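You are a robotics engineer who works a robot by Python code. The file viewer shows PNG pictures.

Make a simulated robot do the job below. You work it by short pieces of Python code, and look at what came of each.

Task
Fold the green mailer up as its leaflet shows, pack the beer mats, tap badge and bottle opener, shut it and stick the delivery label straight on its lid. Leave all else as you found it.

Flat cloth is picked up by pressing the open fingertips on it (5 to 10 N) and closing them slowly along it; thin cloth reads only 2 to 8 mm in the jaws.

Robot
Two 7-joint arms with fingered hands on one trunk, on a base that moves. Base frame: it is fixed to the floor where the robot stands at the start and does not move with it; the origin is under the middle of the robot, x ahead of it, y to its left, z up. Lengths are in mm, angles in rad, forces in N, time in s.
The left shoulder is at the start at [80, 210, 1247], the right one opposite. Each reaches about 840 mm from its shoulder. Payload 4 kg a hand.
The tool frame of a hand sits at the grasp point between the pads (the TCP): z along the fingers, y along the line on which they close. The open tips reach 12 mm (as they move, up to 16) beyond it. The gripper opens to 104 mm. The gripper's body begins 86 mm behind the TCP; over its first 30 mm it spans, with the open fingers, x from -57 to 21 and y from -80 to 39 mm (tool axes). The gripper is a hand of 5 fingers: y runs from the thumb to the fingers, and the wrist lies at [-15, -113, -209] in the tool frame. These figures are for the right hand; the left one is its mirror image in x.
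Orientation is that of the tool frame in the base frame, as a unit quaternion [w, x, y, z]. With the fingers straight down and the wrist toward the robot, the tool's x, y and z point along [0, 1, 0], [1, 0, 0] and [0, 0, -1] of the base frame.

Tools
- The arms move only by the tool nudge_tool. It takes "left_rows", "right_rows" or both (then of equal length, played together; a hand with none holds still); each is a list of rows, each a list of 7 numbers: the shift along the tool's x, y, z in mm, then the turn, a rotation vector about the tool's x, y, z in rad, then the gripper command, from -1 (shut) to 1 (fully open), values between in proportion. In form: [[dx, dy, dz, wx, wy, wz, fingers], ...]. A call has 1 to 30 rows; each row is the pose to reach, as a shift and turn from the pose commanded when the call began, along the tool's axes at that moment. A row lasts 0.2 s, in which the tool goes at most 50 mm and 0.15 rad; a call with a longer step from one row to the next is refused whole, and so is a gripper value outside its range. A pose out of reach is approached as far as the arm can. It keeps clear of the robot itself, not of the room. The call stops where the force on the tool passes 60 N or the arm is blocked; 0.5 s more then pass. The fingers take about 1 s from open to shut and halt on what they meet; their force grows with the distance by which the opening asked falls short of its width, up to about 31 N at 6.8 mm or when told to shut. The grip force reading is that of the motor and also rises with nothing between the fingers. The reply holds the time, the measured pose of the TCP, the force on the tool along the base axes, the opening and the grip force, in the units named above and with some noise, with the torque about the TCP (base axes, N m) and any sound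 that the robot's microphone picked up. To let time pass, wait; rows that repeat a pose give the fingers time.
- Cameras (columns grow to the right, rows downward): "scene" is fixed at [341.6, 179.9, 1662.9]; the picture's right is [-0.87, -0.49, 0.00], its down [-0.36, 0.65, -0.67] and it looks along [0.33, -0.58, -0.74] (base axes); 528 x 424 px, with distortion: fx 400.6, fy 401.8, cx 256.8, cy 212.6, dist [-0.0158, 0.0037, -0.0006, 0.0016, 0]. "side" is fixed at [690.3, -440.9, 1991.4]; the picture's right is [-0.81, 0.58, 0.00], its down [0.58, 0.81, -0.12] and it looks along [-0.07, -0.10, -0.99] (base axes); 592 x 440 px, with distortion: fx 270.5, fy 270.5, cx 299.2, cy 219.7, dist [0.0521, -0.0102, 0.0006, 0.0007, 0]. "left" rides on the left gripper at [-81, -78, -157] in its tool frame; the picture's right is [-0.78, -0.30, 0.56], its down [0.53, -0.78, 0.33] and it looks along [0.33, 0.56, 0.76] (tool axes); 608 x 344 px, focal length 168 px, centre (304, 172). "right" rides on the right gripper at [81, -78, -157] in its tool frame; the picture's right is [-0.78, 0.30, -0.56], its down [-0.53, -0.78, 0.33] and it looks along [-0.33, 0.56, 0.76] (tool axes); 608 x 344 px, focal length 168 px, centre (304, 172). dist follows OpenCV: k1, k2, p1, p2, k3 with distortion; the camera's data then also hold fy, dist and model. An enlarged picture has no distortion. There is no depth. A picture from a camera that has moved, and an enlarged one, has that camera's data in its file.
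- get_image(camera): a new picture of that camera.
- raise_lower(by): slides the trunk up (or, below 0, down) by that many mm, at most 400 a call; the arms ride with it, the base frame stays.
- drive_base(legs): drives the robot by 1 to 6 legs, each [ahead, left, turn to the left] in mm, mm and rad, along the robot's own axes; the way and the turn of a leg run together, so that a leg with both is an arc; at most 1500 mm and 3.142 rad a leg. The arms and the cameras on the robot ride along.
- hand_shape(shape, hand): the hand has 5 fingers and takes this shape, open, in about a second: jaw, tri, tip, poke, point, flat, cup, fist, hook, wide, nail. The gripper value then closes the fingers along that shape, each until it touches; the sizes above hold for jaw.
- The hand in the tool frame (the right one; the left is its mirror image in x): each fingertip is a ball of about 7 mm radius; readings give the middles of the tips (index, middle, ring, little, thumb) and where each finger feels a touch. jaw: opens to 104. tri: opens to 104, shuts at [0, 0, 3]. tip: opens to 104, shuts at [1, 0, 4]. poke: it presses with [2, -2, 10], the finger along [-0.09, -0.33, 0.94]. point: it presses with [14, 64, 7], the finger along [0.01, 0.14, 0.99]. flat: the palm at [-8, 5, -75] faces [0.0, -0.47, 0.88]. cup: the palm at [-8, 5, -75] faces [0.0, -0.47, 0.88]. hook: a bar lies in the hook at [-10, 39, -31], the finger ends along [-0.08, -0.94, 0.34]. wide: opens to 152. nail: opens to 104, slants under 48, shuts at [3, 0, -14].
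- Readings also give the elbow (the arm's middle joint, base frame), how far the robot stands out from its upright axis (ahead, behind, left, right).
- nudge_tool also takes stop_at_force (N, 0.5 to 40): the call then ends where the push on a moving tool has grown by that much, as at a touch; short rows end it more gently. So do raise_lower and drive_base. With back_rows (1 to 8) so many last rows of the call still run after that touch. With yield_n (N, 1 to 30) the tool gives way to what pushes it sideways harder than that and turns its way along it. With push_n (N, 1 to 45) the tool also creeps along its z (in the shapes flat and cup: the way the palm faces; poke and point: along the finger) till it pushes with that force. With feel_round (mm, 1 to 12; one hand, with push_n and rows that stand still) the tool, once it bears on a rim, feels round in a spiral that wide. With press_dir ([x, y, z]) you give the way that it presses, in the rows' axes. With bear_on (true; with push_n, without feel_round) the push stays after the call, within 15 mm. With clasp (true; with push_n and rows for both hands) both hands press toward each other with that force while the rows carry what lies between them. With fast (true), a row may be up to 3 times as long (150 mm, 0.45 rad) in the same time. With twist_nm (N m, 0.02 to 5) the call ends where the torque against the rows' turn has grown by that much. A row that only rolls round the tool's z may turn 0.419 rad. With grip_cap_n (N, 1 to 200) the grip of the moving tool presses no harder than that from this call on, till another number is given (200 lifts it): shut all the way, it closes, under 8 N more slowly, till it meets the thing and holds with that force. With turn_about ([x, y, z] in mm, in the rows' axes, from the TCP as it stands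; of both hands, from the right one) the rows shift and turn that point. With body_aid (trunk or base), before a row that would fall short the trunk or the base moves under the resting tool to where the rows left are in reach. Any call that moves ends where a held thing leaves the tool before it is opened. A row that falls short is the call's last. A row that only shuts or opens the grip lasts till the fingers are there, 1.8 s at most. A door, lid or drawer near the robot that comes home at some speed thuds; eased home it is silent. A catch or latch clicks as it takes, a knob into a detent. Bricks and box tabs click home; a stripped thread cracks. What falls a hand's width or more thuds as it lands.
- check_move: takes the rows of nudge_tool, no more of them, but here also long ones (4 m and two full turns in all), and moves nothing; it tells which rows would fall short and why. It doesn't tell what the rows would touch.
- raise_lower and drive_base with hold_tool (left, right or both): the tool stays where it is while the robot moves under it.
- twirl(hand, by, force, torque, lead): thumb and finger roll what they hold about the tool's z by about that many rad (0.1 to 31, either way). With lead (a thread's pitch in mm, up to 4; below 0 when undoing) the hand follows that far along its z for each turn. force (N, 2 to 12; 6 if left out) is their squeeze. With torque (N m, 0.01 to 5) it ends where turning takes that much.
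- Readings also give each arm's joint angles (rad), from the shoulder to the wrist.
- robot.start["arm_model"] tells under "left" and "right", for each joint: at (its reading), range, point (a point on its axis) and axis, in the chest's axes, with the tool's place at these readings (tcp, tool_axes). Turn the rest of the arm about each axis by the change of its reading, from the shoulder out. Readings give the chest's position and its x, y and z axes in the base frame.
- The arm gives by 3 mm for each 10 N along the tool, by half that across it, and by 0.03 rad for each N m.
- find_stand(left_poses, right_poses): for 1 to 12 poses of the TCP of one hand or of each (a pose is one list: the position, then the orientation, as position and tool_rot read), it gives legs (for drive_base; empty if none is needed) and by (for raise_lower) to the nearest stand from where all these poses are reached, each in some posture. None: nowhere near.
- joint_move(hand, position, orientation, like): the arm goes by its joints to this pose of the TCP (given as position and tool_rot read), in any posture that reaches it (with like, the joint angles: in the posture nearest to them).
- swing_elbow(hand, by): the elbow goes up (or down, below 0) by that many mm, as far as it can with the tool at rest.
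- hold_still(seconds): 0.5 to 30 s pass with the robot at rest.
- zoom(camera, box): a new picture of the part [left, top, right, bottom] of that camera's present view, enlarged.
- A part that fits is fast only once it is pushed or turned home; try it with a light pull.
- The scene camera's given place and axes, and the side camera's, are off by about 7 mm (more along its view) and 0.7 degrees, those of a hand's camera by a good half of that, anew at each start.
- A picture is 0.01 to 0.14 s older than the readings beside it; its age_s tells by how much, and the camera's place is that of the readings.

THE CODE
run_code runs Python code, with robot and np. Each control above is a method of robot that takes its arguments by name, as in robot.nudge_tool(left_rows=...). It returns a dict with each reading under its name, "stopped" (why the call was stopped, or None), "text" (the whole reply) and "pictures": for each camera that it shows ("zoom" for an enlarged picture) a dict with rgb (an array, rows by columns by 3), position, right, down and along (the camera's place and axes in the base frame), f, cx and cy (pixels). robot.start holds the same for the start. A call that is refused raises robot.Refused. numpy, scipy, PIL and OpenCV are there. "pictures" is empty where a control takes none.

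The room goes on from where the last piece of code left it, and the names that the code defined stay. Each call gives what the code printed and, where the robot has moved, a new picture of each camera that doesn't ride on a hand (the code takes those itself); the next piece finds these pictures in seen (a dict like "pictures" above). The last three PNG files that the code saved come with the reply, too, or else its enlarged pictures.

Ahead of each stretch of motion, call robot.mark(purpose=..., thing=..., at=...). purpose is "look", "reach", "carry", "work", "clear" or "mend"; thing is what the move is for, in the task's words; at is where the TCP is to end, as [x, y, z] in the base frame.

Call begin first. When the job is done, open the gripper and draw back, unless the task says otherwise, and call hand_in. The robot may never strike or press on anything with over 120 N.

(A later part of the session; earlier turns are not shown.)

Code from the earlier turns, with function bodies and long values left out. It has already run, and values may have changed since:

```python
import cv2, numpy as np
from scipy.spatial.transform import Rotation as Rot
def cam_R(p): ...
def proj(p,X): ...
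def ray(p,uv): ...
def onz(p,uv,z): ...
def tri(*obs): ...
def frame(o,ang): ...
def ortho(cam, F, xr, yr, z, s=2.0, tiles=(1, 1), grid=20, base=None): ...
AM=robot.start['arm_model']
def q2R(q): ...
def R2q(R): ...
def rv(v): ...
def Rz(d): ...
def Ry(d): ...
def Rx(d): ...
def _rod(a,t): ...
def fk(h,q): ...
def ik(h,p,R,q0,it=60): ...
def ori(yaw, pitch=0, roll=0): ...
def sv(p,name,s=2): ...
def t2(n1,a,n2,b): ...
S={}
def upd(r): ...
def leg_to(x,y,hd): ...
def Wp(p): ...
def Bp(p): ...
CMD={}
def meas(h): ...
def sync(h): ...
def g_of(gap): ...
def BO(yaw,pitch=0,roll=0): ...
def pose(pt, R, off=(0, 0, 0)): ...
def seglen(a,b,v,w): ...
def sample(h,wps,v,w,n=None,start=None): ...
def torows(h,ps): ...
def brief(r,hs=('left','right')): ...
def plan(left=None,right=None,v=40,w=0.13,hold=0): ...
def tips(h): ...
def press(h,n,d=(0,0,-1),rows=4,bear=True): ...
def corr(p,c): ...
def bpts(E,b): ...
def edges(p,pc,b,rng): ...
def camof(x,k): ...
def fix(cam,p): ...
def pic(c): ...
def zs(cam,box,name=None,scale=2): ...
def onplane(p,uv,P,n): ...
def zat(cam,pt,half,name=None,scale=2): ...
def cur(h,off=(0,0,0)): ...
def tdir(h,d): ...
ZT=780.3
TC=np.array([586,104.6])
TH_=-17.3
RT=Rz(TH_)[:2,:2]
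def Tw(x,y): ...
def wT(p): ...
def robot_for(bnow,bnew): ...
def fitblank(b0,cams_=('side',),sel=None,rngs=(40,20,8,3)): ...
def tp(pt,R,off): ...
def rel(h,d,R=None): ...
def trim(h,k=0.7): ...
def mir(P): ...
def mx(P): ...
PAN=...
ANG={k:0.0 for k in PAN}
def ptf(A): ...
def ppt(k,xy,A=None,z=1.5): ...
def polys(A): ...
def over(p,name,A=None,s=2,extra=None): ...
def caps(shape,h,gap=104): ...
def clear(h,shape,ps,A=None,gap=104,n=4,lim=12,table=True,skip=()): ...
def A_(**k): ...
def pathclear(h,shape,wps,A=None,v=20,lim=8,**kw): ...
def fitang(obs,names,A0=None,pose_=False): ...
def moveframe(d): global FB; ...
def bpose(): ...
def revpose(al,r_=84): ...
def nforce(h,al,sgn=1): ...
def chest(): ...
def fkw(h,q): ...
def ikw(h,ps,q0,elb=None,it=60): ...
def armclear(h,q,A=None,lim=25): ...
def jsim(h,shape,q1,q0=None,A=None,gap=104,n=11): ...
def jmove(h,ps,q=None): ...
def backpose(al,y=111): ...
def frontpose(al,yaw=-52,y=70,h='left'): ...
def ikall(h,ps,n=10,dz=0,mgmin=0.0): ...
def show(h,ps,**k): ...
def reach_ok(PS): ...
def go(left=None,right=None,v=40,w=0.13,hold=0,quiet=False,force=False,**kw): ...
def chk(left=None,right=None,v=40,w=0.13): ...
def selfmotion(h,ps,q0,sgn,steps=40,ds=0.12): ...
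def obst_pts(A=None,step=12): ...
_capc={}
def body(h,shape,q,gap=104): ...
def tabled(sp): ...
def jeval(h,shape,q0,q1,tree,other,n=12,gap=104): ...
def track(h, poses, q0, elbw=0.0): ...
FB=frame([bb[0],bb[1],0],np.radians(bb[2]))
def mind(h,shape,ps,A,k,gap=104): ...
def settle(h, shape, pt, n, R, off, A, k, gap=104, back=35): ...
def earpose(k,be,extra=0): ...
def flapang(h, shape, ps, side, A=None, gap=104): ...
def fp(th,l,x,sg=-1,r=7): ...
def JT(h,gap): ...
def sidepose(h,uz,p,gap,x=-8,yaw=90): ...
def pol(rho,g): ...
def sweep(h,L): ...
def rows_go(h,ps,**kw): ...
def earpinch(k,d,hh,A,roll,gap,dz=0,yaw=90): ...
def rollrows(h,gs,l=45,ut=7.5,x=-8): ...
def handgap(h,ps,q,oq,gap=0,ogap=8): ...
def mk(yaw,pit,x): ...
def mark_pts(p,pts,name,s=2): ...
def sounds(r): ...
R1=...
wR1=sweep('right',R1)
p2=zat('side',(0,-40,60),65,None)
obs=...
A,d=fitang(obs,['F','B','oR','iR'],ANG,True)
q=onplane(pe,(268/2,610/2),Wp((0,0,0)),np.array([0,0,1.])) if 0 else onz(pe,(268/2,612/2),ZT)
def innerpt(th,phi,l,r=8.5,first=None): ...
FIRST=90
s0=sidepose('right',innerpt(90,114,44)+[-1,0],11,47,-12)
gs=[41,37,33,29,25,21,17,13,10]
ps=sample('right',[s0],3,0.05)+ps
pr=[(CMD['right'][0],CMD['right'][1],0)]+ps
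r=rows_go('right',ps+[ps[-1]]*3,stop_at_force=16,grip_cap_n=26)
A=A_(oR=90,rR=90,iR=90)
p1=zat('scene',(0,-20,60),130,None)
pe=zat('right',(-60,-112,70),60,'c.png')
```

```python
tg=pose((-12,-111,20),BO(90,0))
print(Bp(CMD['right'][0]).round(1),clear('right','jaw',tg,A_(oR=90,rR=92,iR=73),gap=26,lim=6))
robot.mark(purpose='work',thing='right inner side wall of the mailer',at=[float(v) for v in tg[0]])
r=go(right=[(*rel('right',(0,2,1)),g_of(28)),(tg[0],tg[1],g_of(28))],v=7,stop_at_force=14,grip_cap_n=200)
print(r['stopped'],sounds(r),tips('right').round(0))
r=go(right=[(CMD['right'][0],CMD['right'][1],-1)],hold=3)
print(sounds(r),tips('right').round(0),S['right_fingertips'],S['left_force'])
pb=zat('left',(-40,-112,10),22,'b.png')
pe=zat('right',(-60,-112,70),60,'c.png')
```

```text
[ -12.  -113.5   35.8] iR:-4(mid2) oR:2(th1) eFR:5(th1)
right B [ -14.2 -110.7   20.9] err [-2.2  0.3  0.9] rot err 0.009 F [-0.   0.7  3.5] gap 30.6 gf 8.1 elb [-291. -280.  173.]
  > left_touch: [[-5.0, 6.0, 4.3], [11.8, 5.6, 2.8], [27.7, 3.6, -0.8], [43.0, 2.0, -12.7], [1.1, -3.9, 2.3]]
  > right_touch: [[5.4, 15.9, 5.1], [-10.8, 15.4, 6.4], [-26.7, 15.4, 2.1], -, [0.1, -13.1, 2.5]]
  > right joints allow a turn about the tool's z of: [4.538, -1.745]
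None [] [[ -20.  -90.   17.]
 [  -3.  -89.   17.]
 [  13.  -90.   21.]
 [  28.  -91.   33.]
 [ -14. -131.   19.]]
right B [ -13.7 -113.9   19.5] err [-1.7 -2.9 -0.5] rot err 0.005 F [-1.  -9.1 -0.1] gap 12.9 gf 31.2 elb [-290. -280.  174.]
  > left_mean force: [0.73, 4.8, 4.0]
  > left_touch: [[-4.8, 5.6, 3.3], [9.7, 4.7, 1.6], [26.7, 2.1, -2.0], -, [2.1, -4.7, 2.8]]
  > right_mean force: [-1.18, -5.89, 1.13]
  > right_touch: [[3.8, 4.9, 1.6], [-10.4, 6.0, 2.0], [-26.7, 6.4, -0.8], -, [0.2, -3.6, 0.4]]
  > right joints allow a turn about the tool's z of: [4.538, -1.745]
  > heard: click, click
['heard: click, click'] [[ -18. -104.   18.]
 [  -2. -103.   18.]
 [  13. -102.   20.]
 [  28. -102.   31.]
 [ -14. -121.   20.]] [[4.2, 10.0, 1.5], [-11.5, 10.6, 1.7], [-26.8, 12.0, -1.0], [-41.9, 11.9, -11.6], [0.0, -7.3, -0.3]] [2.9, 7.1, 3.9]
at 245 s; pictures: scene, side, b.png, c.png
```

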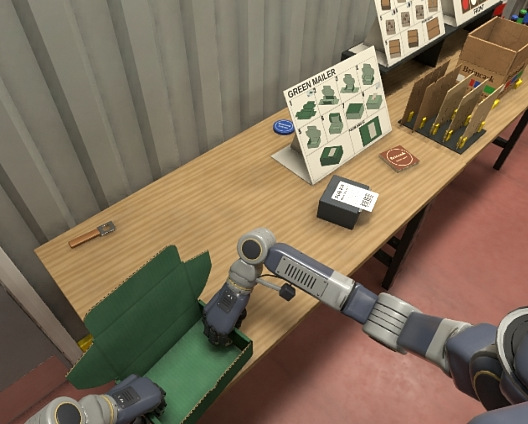

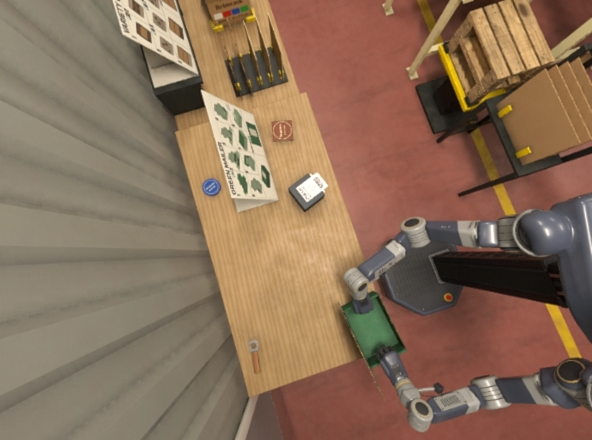

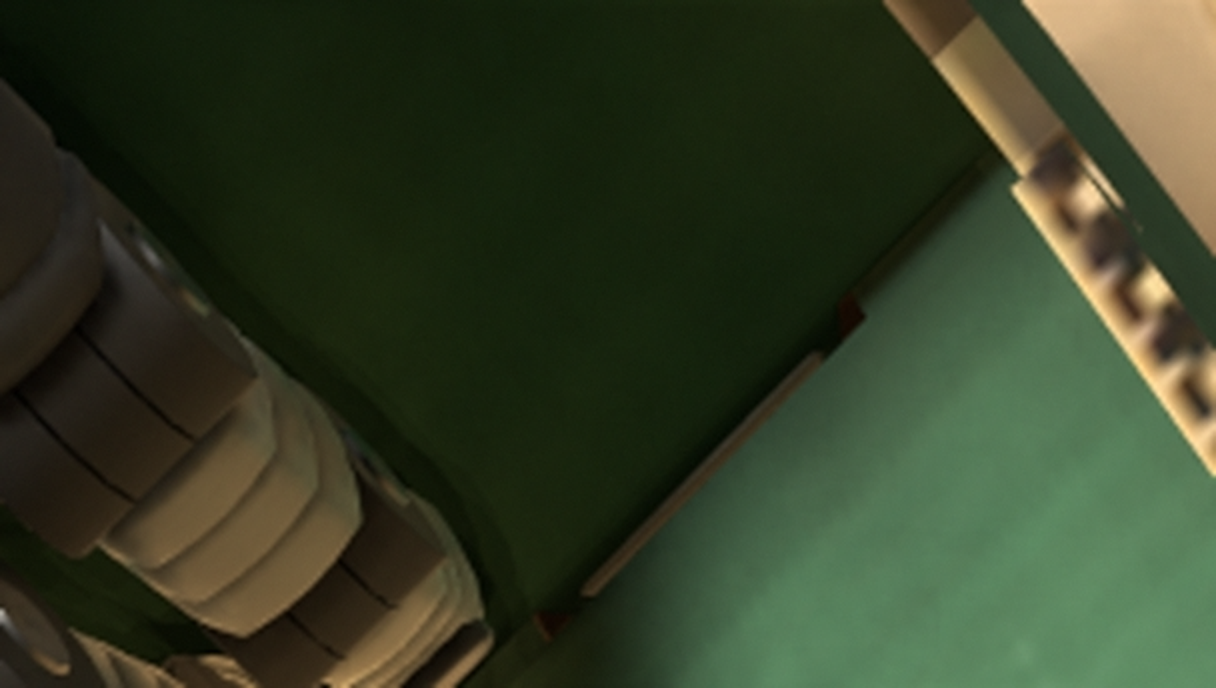

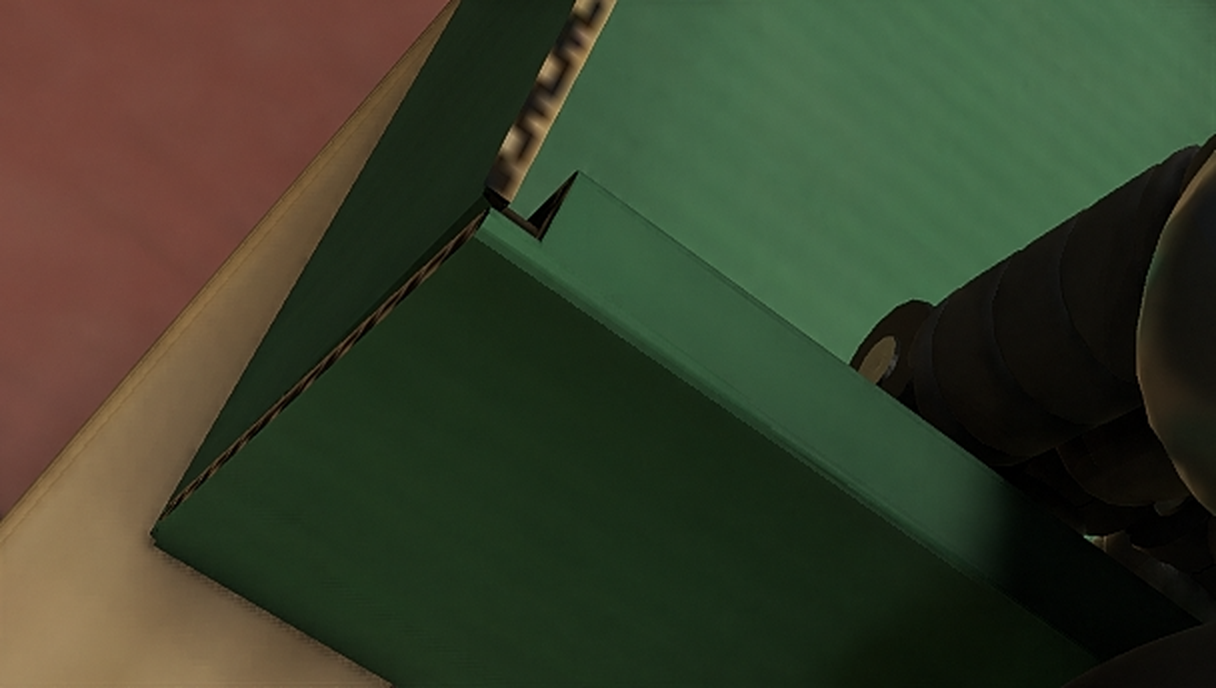

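```python
ANG.update(oR=90,rR=90,iR=90)
qa=zs('scene',[255,60,445,240],'a.png')
qb=zs('side',[185,85,345,225],'b.png')
qc=zs('scene',[55,205,135,265],'c.png')
```

```text
at 245 s; pictures: a.png, b.png, c.png
```

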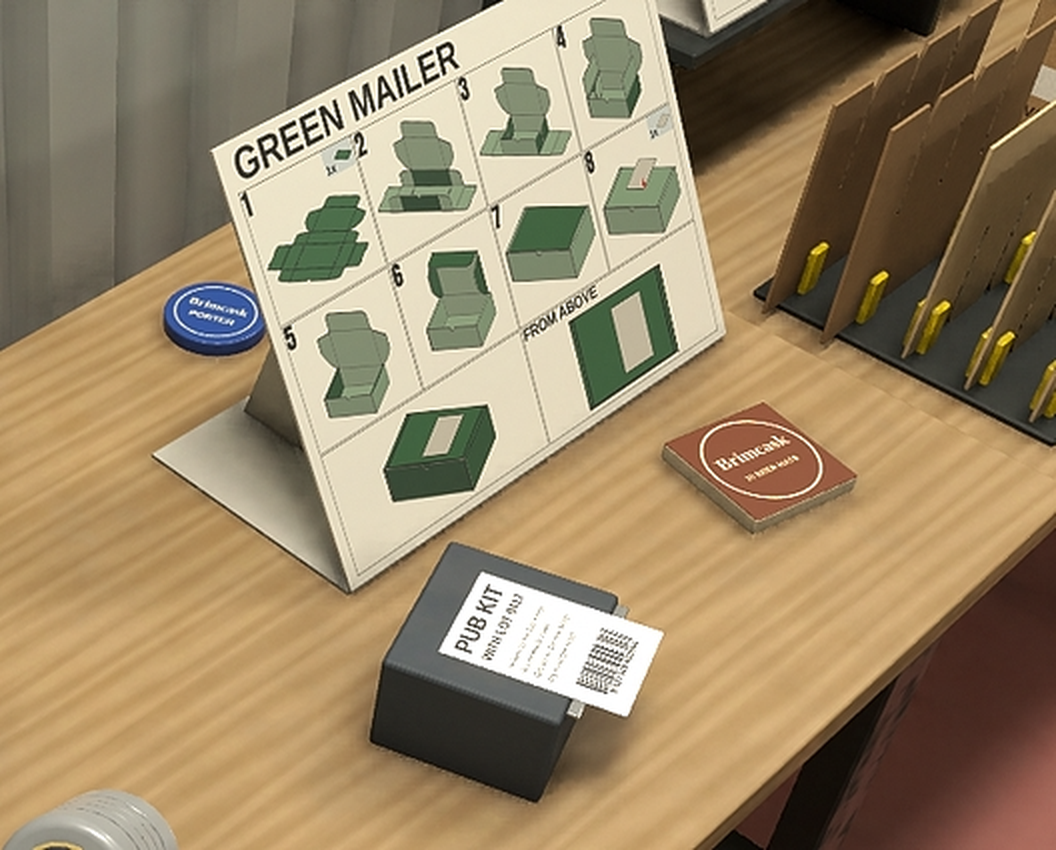

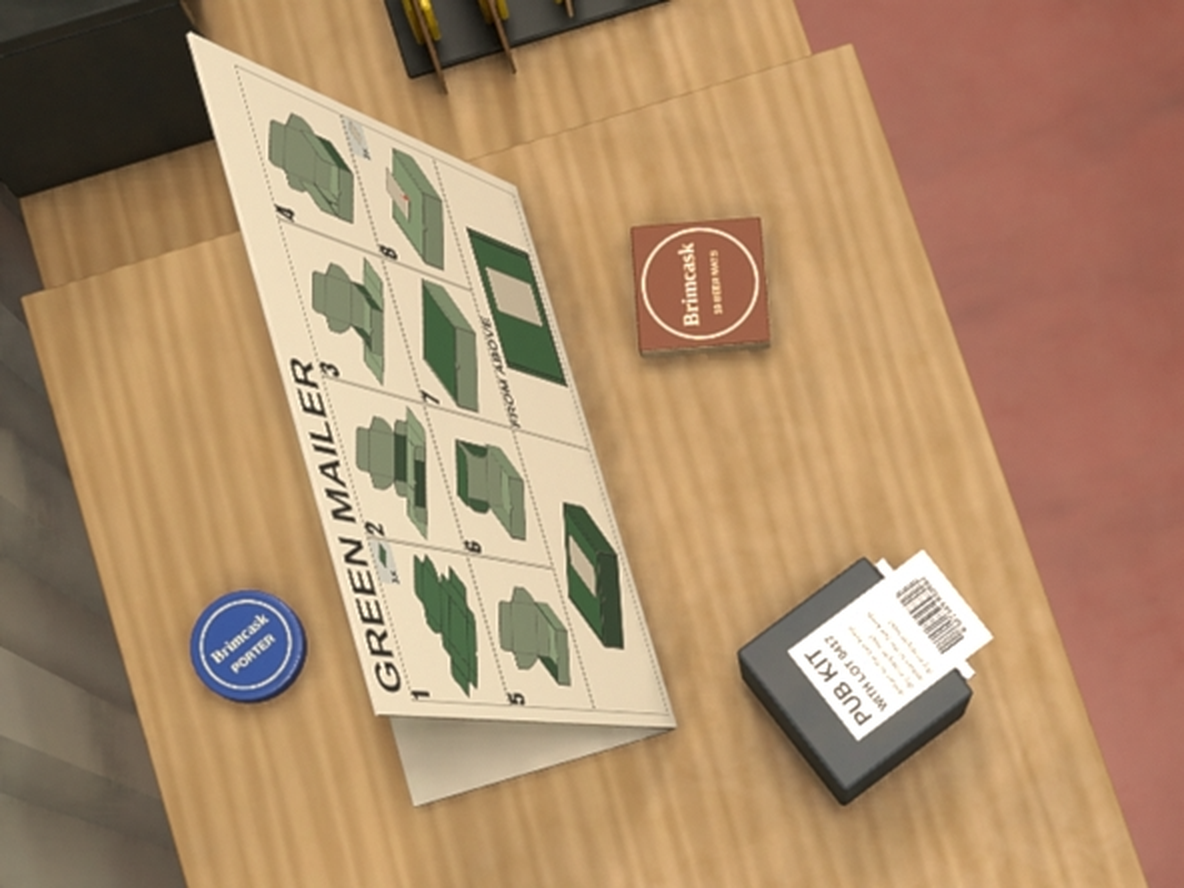

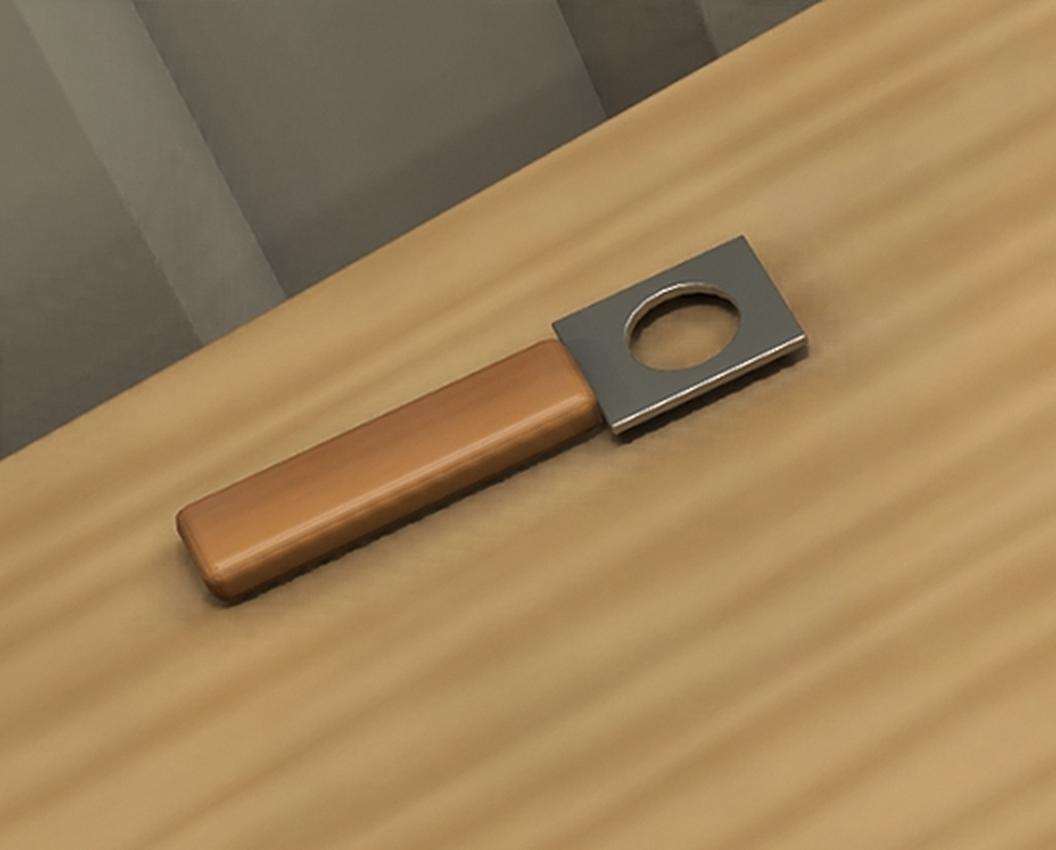

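```python
h2=lambda uv:((uv[0]+.5)/2-.5,(uv[1]+.5)/2-.5)
def Tp(W): return np.r_[wT(W),W[2]-ZT]
def WT(p): return np.r_[Tw(p[0],p[1]),ZT+p[2]]
OB={}
def T2(nm,a,b):
    X,res=tri((qa,h2(a)),(qb,h2(b)));OB[nm]=X;print(nm,Tp(X).round(1),res,X.round(0))
for nm,a,b in [('mFR',(765,402),(631,227)),('mFL',(663,445),(640,352)),('mNL',(755,520),(770,344)),('mNR',(858,476),(761,217)),('badge',(213,313),(247,644)),
 ('lTR',(482,572),(788,651)),('lTL',(439,651),(859,739)),('lBL',(629,717),(993,635)),('lBR',(663,630),(922,551)),
 ('pFR',(452,543),(738,652)),('pFL',(385,662),(842,790)),('pNL',(562,722),(972,690)),('pNR',(617,597),(866,559)),
 ('fBL',(352,590),(675,727)),('fTL',(212,150),(377,713)),('foot',(152,457),(415,804)),('fBR',(724,338),(516,187))]: T2(nm,a,b)
for uv in[(22,298),(852,45),(188,886)]: print('table',Tp(onz(qb,h2(uv),ZT)).round(0))
print('fTR',Tp(onz(qb,h2((189,33)),OB['fTL'][2])).round(0))
qd=zs('side',[232,332,278,382],'a.png')
qe=zs('scene',[268,113,298,139],'b.png')
qf=zs('side',[196,172,228,202],'c.png')
print('box',wT(FB[0]).round(0),np.degrees(np.arctan2(FB[1][1,0],FB[1][0,0]))-TH_ if abs(TH_)>2 else np.degrees(np.arctan2(FB[1][1,0],FB[1][0,0])-TH_),'robot',wT(S['robot x, y, heading']).round(0),S['robot x, y, heading'],TH_)
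```

```text
mFR [  201.  -1106.1    13.4] [0.5, 0.5] [  449. -1011.   794.]
mFL [  223.6 -1013.6    12.2] [0.3, 0.3] [ 498. -930.  793.]
mNL [ 132.8 -989.2   15.6] [0.3, 0.3] [ 419. -879.  796.]
mNR [  109.6 -1083.1    14.2] [0.2, 0.2] [ 369. -962.  794.]
badge [ 552.4 -894.4   10.2] [1.2, 1.2] [ 847. -914.  790.]
lTR [ 194.  -756.4   76.3] [0.1, 0.1] [ 546. -675.  857.]
lTL [ 168.1 -684.7   76.8] [0.7, 0.7] [ 543. -599.  857.]
lBL [  60.5 -724.5   75.3] [0.2, 0.2] [ 428. -605.  856.]
lBR [  87.3 -793.4   78.7] [0.3, 0.3] [ 433. -679.  859.]
pFR [ 225.7 -767.1   72.3] [0.1, 0.1] [ 573. -695.  853.]
pFL [ 187.9 -657.5   71.5] [0.9, 0.9] [ 570. -579.  852.]
pNL [  85.3 -693.9   74.2] [0.2, 0.2] [ 461. -583.  854.]
pNR [ 124.5 -800.6   74.8] [0.0, 0.0] [ 467. -697.  855.]
fBL [ 281.8 -746.1    5.2] [0.4, 0.4] [ 633. -692.  786.]
fTL [ 432.7 -749.4  264.5] [0.1, 0.1] [ 776. -740. 1045.]
foot [ 473.7 -750.8   -1.5] [0.8, 0.8] [ 815. -753.  779.]
fBR [  272.5 -1168.      0.1] [0.7, 0.7] [  499. -1092.   780.]
table [  640. -1199.     0.]
table [    2. -1198.     0.]
table [ 641. -745.    0.]
fTR [  424. -1170.   264.]
box [  76. -116.] 7.35386341279097 robot [-440. -136.] [125.8, 105.5, -0.298] -17.3
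at 245 s; pictures: a.png, b.png, c.png
```

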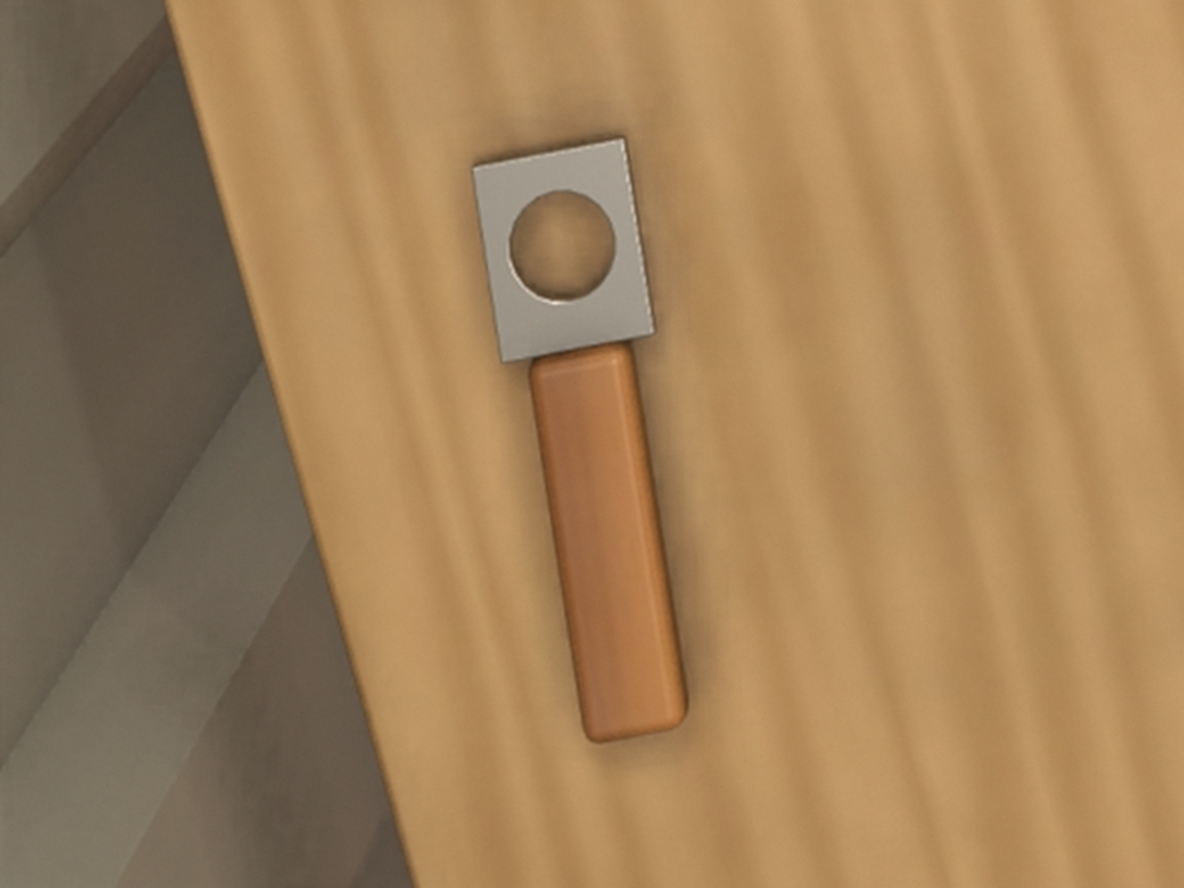

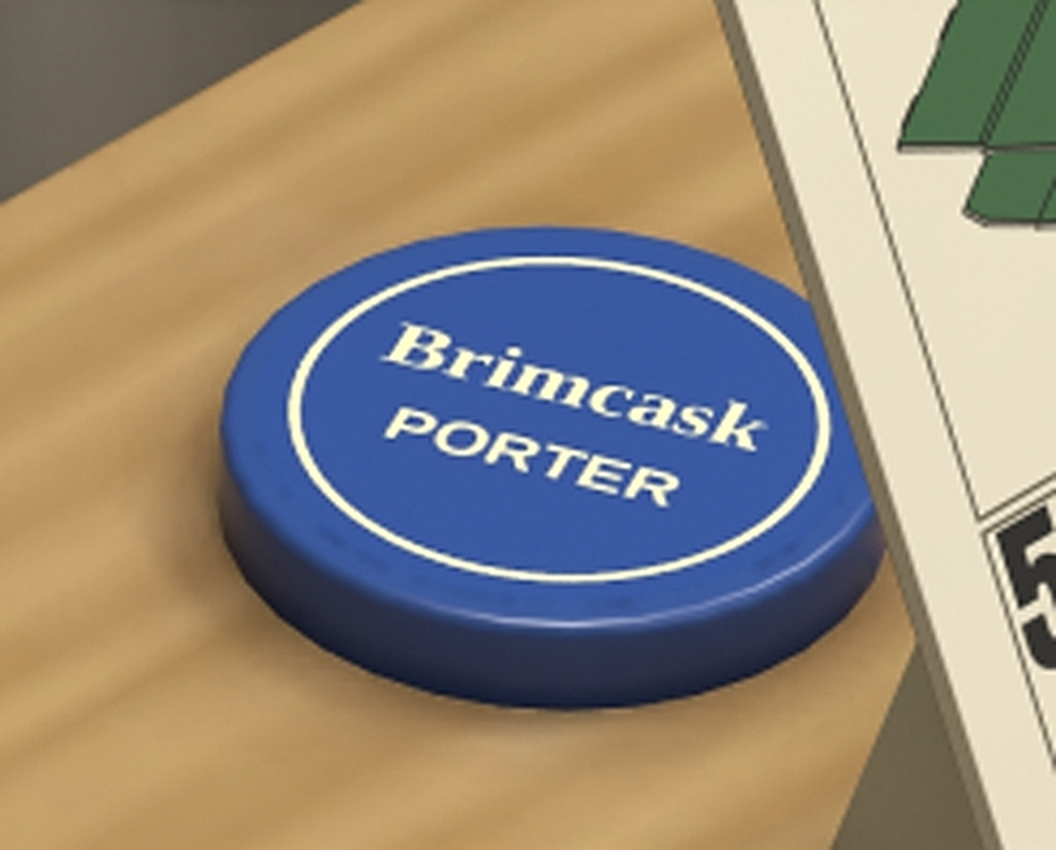

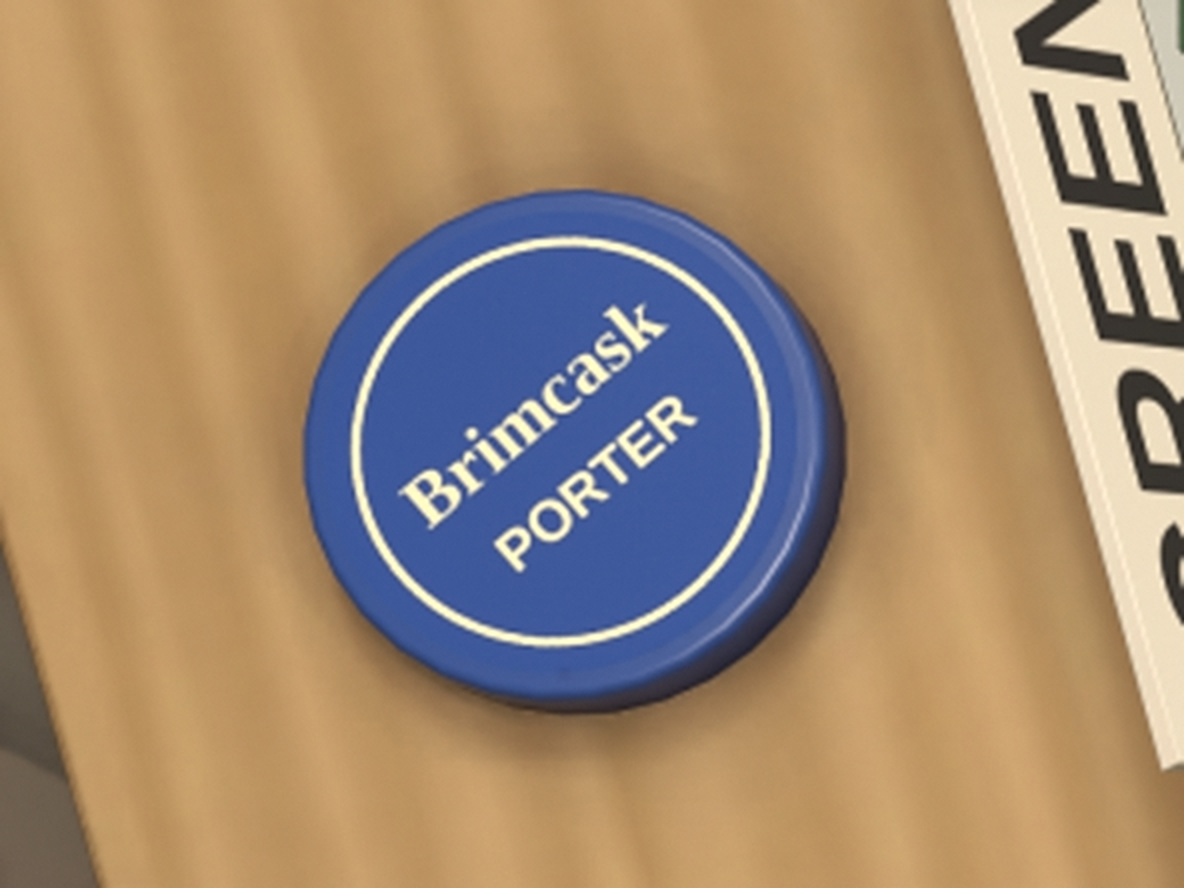

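```python
for nm,a,b in[('oHFR',(743,237),(473,167)),('oHNR',(805,337),(624,139)),('oHFL',(553,324),(502,362)),('oHNL',(615,428),(653,333)),('oEnd',(203,545),(636,728))]:
    X,res=tri((qc,h2(a)),(qd,h2(b)));OB[nm]=X;print(nm,Tp(X).round(1),res)
for uv in[(531,375),(634,355),(585,735),(688,715)]: print(Tp(onz(qd,h2(uv),ZT+7)).round(1))
X,res=tri((qe,h2((559,419))),(qf,h2((560,441))));OB['badge']=X;print('badge',Tp(X).round(1),res)
print('badge rim',[round(np.linalg.norm(onz(qf,h2(uv),X[2]-2)-X),1) for uv in[(305,450),(570,189),(820,440),(555,697)]], 'bottom',Tp(onz(qe,h2((565,708)),ZT)).round(1),np.linalg.norm((onz(qe,h2((565,708)),ZT)-X)[:2]))
TF=frame([TC[0],TC[1],0],np.radians(TH_))
im=ortho('side',TF,(-800,200),(-600,350),200,s=1.0,grid=100);im.save('a.png')
p=pic('scene');sv(p,'b.png')
print(S['stands out'])
```

```text
oHFR [ 581.7 -208.6    6.7] [0.5, 0.5]
oHNR [ 546.6 -203.8    7. ] [0.5, 0.5]
oHFL [ 587.6 -165.6    6.9] [0.6, 0.6]
oHNL [ 552.6 -161.     6.6] [0.8, 0.8]
oEnd [580.2 -81.7  10.2] [1.2, 1.2]
[ 582.4 -160.3    7. ]
[ 558.5 -157.2    7. ]
[593.3 -81.7   7. ]
[569.7 -78.5   7. ]
badge [ 552.1 -895.2   10.9] [0.3, 0.3]
badge rim [np.float64(39.8), np.float64(39.9), np.float64(39.1), np.float64(39.7)] bottom [ 522.5 -866.8   -0. ] 40.991597200611984
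[590.0, 270.0, 372.0, 361.0]
at 245 s; pictures: a.png, b.png
```

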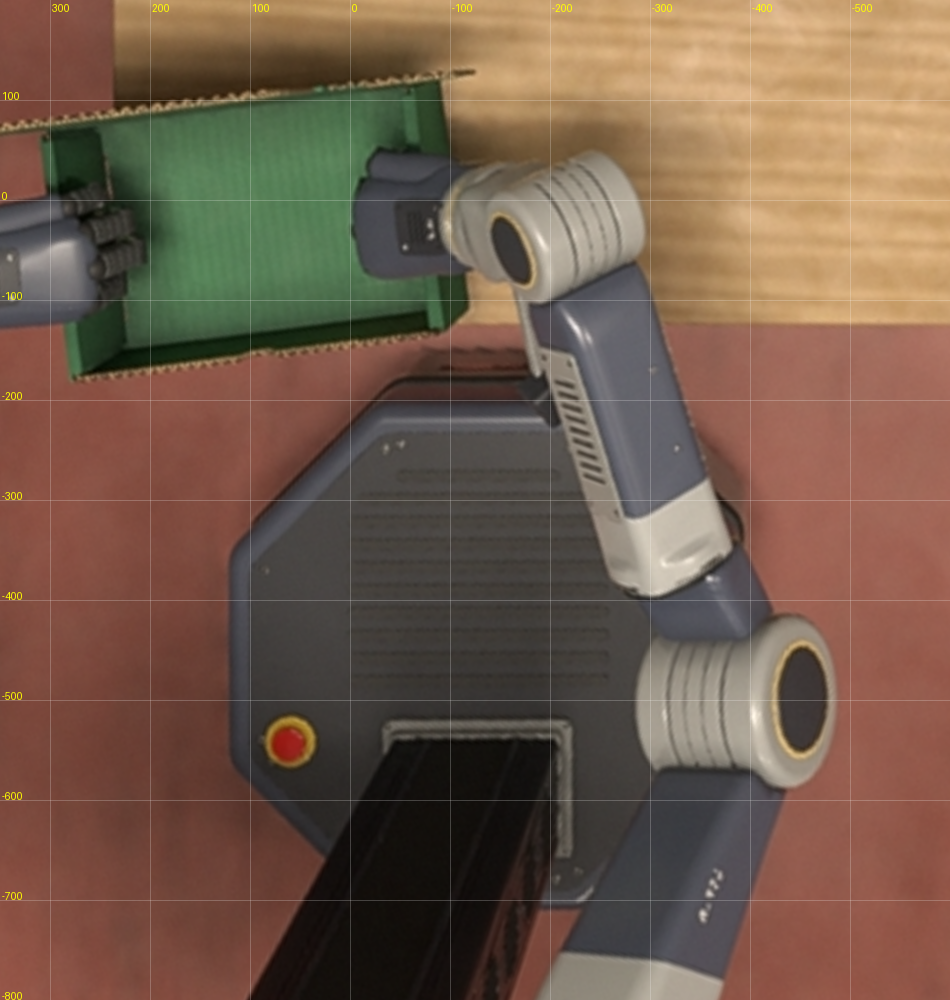

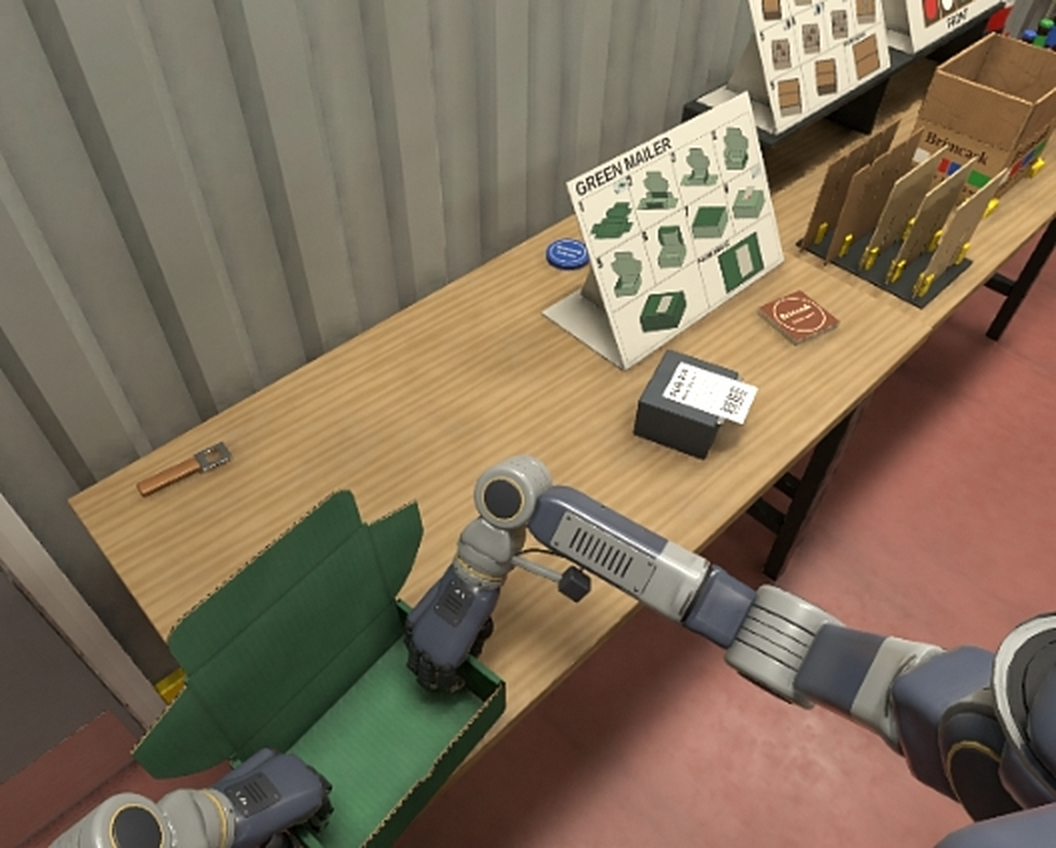

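```python
from scipy.spatial import cKDTree
import contextlib
print('rib',Tp(onz(qa,h2((247,410)),ZT+2)).round(0),Tp(onz(qa,h2((297,440)),ZT+2)).round(0))
def quad(a,b,c,d,st=10):
    a,b,c,d=[np.array(x,float) for x in(a,b,c,d)];n=int(max(np.linalg.norm(b-a),np.linalg.norm(c-d))/st)+2;m=int(max(np.linalg.norm(d-a),np.linalg.norm(c-b))/st)+2
    return np.array([(a*(1-u)+b*u)*(1-v)+(d*(1-u)+c*u)*v for u in np.linspace(0,1,n) for v in np.linspace(0,1,m)])
TO=lambda yaw,pitch=0,roll=0: TF[1]@ori(yaw,pitch,roll)
def Ws(P): P=np.atleast_2d(P);return np.c_[P[:,:2]@RT.T+TC,P[:,2]+ZT]
pt_=[Tp(OB[k]) for k in('pFR','pFL','pNL','pNR')]
FIX={'leaflet':np.vstack([quad((282,-746,2),(272,-1168,2),(424,-1170,264),(433,-749,264)),quad((285,-746,0),(275,-1168,0),(465,-1170,2),(474,-751,2),20),quad((285,-885,2),(474,-885,2),(415,-885,220),(410,-885,220))]),
 'printer':np.vstack([quad(*pt_)]+[quad(pt_[i],pt_[(i+1)%4],pt_[(i+1)%4]*[1,1,0],pt_[i]*[1,1,0]) for i in range(4)]),
 'label':quad(*[Tp(OB[k]) for k in('lTR','lTL','lBL','lBR')]),
 'wall':quad((648,100,0),(648,-1300,0),(648,-1300,600),(648,100,600),20),
 'rack':quad((60,-1240,0),(330,-1240,0),(330,-1240,230),(60,-1240,230),20)}
FT={k:cKDTree(Ws(v)) for k,v in FIX.items()}
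def boxpts(A=None,F=None,st=8):
    F=F or FB;T=ptf(A or ANG);o=[]
    for k in PAN:
        poly=np.array(PAN[k][1],np.float32);lo,hi=poly.min(0),poly.max(0)
        g=[(x,y) for x in np.arange(lo[0],hi[0]+1,st) for y in np.arange(lo[1],hi[1]+1,st) if cv2.pointPolygonTest(poly,(float(x),float(y)),False)>=0]
        for i in range(len(poly)): g+=list(np.linspace(poly[i],poly[(i+1)%len(poly)],int(np.linalg.norm(poly[i]-poly[(i+1)%len(poly)])/5)+2))
        g=np.c_[np.array(g),np.full(len(g),1.5)];o.append(g@T[k][0].T+T[k][1])
    return np.vstack(o)@F[1].T+[F[0][0],F[0][1],ZT]
def sph(h,shape,q,gap=104):
    key=(h,shape,round(gap),'n')
    if key not in _capc: _capc[key]=caps(shape,h,gap)
    Sx,nm=_capc[key];p,R,pts=fkw(h,q)
    arm=np.array([np.r_[x_,45] for x_ in np.linspace(pts[1],pts[3],8)[2:]]+[np.r_[pts[3],60]]+[np.r_[x_,43] for x_ in np.linspace(pts[3],pts[5],14)])
    return np.vstack([np.c_[Sx[:,:3]@R.T+p,Sx[:,3]],arm]),np.r_[nm,['upper']*6,['elbow'],['fore']*14]
def near(h,q,gap=104,bt=None,lim=40,shape='jaw',other=None):
    sp,nm=sph(h,shape,q,gap);res={}
    for k,t in list(FT.items())+([('box',bt)] if bt else []):
        d=t.query(sp[:,:3])[0]-sp[:,3];i=d.argmin();res[k]=(d[i],nm[i])
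    Q=(sp[:,:2]-TC)@RT;z=sp[:,2]-ZT
    d=np.sqrt(np.maximum(0,-Q[:,0])**2+np.maximum(0,Q[:,1])**2+np.maximum(0,z)**2+np.maximum(0,-z-30)**2)-sp[:,3];i=d.argmin();res['table']=(d[i],nm[i])
    if other is not None:
        D=np.linalg.norm(sp[:,None,:3]-other[None,:,:3],axis=2)-sp[:,3:4]-other[None,:,3];i=D.min(1).argmin();res['other']=(D.min(),nm[i])
    return ' '.join(f'{k}:{v[0]:.0f}({v[1]})' for k,v in sorted(res.items(),key=lambda kv:kv[1][0]) if v[0]<lim)
@contextlib.contextmanager
def stand(x,y,hd,dz=0):
    old={k:S[k] for k in('chest position','chest axes')}
    S['chest position']=[*Tw(x,y),old['chest position'][2]+dz];S['chest axes']=Rz(hd+TH_).T.tolist()
    try: yield
    finally: S.update(old)
def tpose(p,yaw,pitch=0,roll=0): return (WT(p),TO(yaw,pitch,roll))
def swivel(h,ps,q0,elb,gap,bt):
    c,C=chest();p=C.T@(ps[0]-c);R=C.T@ps[1];rg=np.array(AM[h]['range'])
    q,e,m=ikw(h,ps,q0,Bp(WT(elb)))
    print('   err %.0f margin %.2f'%(e,m),'elbow',Tp(fkw(h,q)[2][3]).round(0),near(h,q,gap,bt,60));return q
FN=frame([*Tw(200,-320),0],np.radians(TH_));btN=cKDTree(boxpts(F=FN))
qn=np.array([0.6,0.6,-0.7,1.3,1.0,-1.2,-0.8])
print('opener')
for st in[(-200,-340,0,0),(-190,-340,-10,0),(-200,-340,0,-80)]:
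  with stand(*st):
    print(st)
    for elb in[(150,-100,0),(150,200,300)]: swivel('left',tpose((573,-140,11.5),-8),qn,elb,45,btN)
print('badge')
for st,yaw in[((-152,-506,-60,0),-90),((-152,-506,-60,0),-80),((-140,-480,-60,0),-90),((-140,-520,-45,0),-90),((-140,-480,-60,80),-90)]:
  with stand(*st):
    print(st,yaw)
    for elb in[(280,-620,0),(400,-400,300)]: swivel('left',tpose((552,-895,11),yaw),qn,elb,96,btN)
    swivel('right',tpose((167,-1048,11),-14),qn,(-200,-900,0),104,btN)
```

```text
rib [ 461. -835.    2.] [ 413. -837.    2.]
opener
(-200, -340, 0, 0)
   err 11 margin 0.05 elbow [ 153. -118.  278.] table:3(th2) box:21(fore) wall:34(lit0)
   err 11 margin 0.05 elbow [161. -87. 309.] table:3(th2) wall:34(lit0) box:41(fore)
(-190, -340, -10, 0)
   err 0 margin 0.49 elbow [ 162. -120.  219.] box:-3(fore) table:1(mid2) wall:24(lit0)
   err 0 margin 0.49 elbow [185. -31. 306.] table:1(mid2) wall:24(lit0)
(-200, -340, 0, -80)
   err 0 margin 0.16 elbow [ 162. -116.  222.] box:0(fore) table:1(mid2) wall:25(lit0)
   err 0 margin 0.16 elbow [169. -69. 274.] table:1(mid2) wall:25(lit0) box:38(fore)
badge
(-152, -506, -60, 0) -90
   err 12 margin 0.05 elbow [ 301. -617.  279.] table:3(th2) leaflet:3(fore) wall:48(wrist)
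   err 12 margin 0.05 elbow [ 327. -593.  308.] table:3(th2) leaflet:13(fore) wall:47(wrist)
   err 0 margin 0.82 elbow [-181. -851.  182.] table:0(mid2) leaflet:42(idx2)
(-152, -506, -60, 0) -80
   err 1 margin 0.06 elbow [ 299. -619.  277.] leaflet:-2(fore) table:0(mid2) wall:36(lit1)
   err 1 margin 0.06 elbow [ 326. -595.  307.] table:0(mid2) leaflet:7(fore) wall:36(lit1)
   err 0 margin 0.82 elbow [-181. -851.  182.] table:0(mid2) leaflet:42(idx2)
(-140, -480, -60, 0) -90
   err 15 margin 0.05 elbow [ 305. -604.  279.] table:3(th2) leaflet:8(fore) wall:51(palm)
   err 15 margin 0.05 elbow [ 333. -579.  307.] table:3(th2) leaflet:18(fore) wall:51(wrist)
   err 0 margin 0.74 elbow [-174. -840.  192.] table:0(mid2) leaflet:42(idx2)
(-140, -520, -45, 0) -90
   err 31 margin 0.05 elbow [ 285. -591.  280.] table:5(th2) leaflet:7(fore)
   err 31 margin 0.05 elbow [ 314. -566.  309.] table:5(th2) leaflet:15(fore)
   err 0 margin 0.82 elbow [-181. -864.  140.] table:0(mid2) leaflet:42(idx2)
(-140, -480, -60, 80) -90
   err 36 margin 0.05 elbow [ 288. -595.  324.] leaflet:1(fore) table:10(th2)
   err 36 margin 0.05 elbow [ 317. -573.  346.] table:10(th2) leaflet:10(fore)
   err 0 margin 0.46 elbow [-162. -832.  271.] table:0(mid2) leaflet:42(idx2)
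at 245 s; pictures: none, as the robot has not moved
```

```python
FIX['leaflet']=np.vstack([quad((282,-746,2),(272,-1168,2),(424,-1170,264),(433,-749,264)),quad((285,-746,0),(275,-1168,0),(465,-1170,2),(474,-751,2),20),quad((285,-836,2),(463,-836,2),(415,-836,220),(410,-836,220))]);FT['leaflet']=cKDTree(Ws(FIX['leaflet']))
p,R,pts=fkw('left',S['left_joint angles']);print([Tp(x).round(0) for x in pts],np.linalg.norm(pts[3]-pts[1]),np.linalg.norm(pts[5]-pts[3]));print(np.array(AM['left']['range']).T)
FN=frame([*Tw(200,-350),0],np.radians(TH_));btN=cKDTree(boxpts(F=FN))
print('opener')
for st in[(-200,-310,-22,0),(-180,-320,-25,0),(-190,-320,-15,-40)]:
  with stand(*st):
    print(st)
    for elb in[(150,-100,0),(150,200,300)]: swivel('left',tpose((573,-140,11.5),-8),qn,elb,45,btN)
print('badge')
for st,yaw,roll in[((-90,-456,-60,0),-90,0),((-90,-420,-60,0),-90,0),((-90,-420,-60,0),-98,0),((-70,-420,-55,0),-90,0),((-70,-400,-60,0),-90,0),((-70,-440,-60,60),-92,0),((-80,-420,-60,-60),-92,0)]:
  with stand(*st):
    print(st,yaw)
    for elb in[(350,-580,0),(450,-400,300)]: swivel('left',tpose((552,-895,11),yaw,0,roll),qn,elb,96,btN)
    swivel('right',tpose((167,-1048,11),-14),qn,(-200,-900,0),104,btN)
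pl=pic('left');sv(pl,'a.png');pr_=pic('right');sv(pr_,'b.png');sv(zs('side',[400,150,592,420]),'c.png')
```

```text
[array([-357.,   71.,  470.]), array([-357.,   71.,  400.]), array([-311.,   99.,  328.]), array([-220.,  170.,  150.]), array([-135.,  146.,  193.]), array([ 59., 110., 245.]), array([ 61.,  69., 189.])] 300.66225865773225 300.64187882197007
[[-1.87 -1.15 -2.57  0.03 -2.86 -2.01 -3.  ]
 [ 1.87  2.16  2.57  2.57  2.86  2.01  3.  ]]
opener
(-200, -310, -22, 0)
   err 0 margin 0.72 elbow [ 164. -117.  189.] table:1(mid2) box:21(fore) wall:24(lit0)
   err 0 margin 0.72 elbow [196.   2. 302.] table:1(mid2) wall:24(lit0)
(-180, -320, -25, 0)
   err 0 margin 0.90 elbow [ 167. -120.  168.] table:0(mid2) box:18(fore) wall:24(lit0)
   err 0 margin 0.83 elbow [202.  16. 301.] table:1(mid2) wall:24(lit0)
(-190, -320, -15, -40)
   err 0 margin 0.73 elbow [ 167. -113.  164.] table:0(mid2) box:23(fore) wall:24(lit0)
   err 0 margin 0.73 elbow [195.   8. 290.] table:1(mid2) wall:24(lit0)
badge
(-90, -456, -60, 0) -90
   err 0 margin 0.14 elbow [ 340. -589.  266.] table:0(mid2) leaflet:24(cam) wall:32(wrist) box:46(upper)
   err 0 margin 0.13 elbow [ 377. -564.  305.] table:0(mid2) leaflet:24(cam) wall:32(wrist) box:39(upper)
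   err 0 margin 0.82 elbow [-162. -828.  187.] table:0(mid2) leaflet:42(idx2)
(-90, -420, -60, 0) -90
   err 14 margin 0.05 elbow [ 334. -569.  279.] table:3(th2) leaflet:19(cam) box:32(upper) wall:48(wrist)
   err 14 margin 0.05 elbow [ 362. -551.  307.] table:3(th2) leaflet:19(cam) box:28(upper) wall:48(wrist)
   err 0 margin 0.60 elbow [-149. -812.  214.] table:0(mid2) leaflet:42(idx2)
(-90, -420, -60, 0) -98
   err 23 margin 0.05 elbow [ 336. -567.  279.] table:4(th2) leaflet:30(fore) box:30(upper) wall:44(wrist)
   err 23 margin 0.05 elbow [ 364. -549.  308.] table:4(th2) box:27(upper) leaflet:34(cam) wall:44(wrist)
   err 0 margin 0.60 elbow [-149. -812.  214.] table:0(mid2) leaflet:42(idx2)
(-70, -420, -55, 0) -90
   err 15 margin 0.05 elbow [ 340. -559.  279.] table:3(th2) box:19(upper) leaflet:19(cam) wall:49(wrist)
   err 15 margin 0.05 elbow [ 371. -541.  307.] table:3(th2) box:19(upper) leaflet:19(cam) wall:49(wrist)
   err 0 margin 0.81 elbow [-150. -815.  192.] table:0(mid2) leaflet:42(idx2)
(-70, -400, -60, 0) -90
   err 14 margin 0.05 elbow [ 343. -559.  279.] table:2(th2) box:18(upper) leaflet:20(cam) wall:48(wrist)
   err 14 margin 0.05 elbow [ 374. -542.  306.] table:3(th2) box:19(upper) leaflet:20(cam) wall:47(wrist)
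   err 0 margin 0.55 elbow [-137. -802.  222.] table:0(mid2) leaflet:42(idx2)
(-70, -440, -60, 60) -92
   err 12 margin 0.05 elbow [ 344. -578.  311.] table:4(th2) leaflet:23(cam) wall:43(wrist)
   err 12 margin 0.05 elbow [ 373. -561.  333.] table:4(th2) leaflet:23(cam) wall:43(wrist)
   err 0 margin 0.63 elbow [-145. -811.  245.] table:0(mid2) leaflet:42(idx2)
(-80, -420, -60, -60) -92
   err 1 margin 0.05 elbow [ 351. -577.  248.] table:0(mid2) box:11(upper) leaflet:28(cam) wall:29(wrist)
   err 1 margin 0.05 elbow [ 379. -558.  281.] table:0(mid2) box:1(upper) leaflet:28(cam) wall:29(wrist)
   err 0 margin 0.78 elbow [-153. -824.  162.] table:0(mid2) leaflet:42(idx2)
at 245 s; pictures: a.png, b.png, c.png
```

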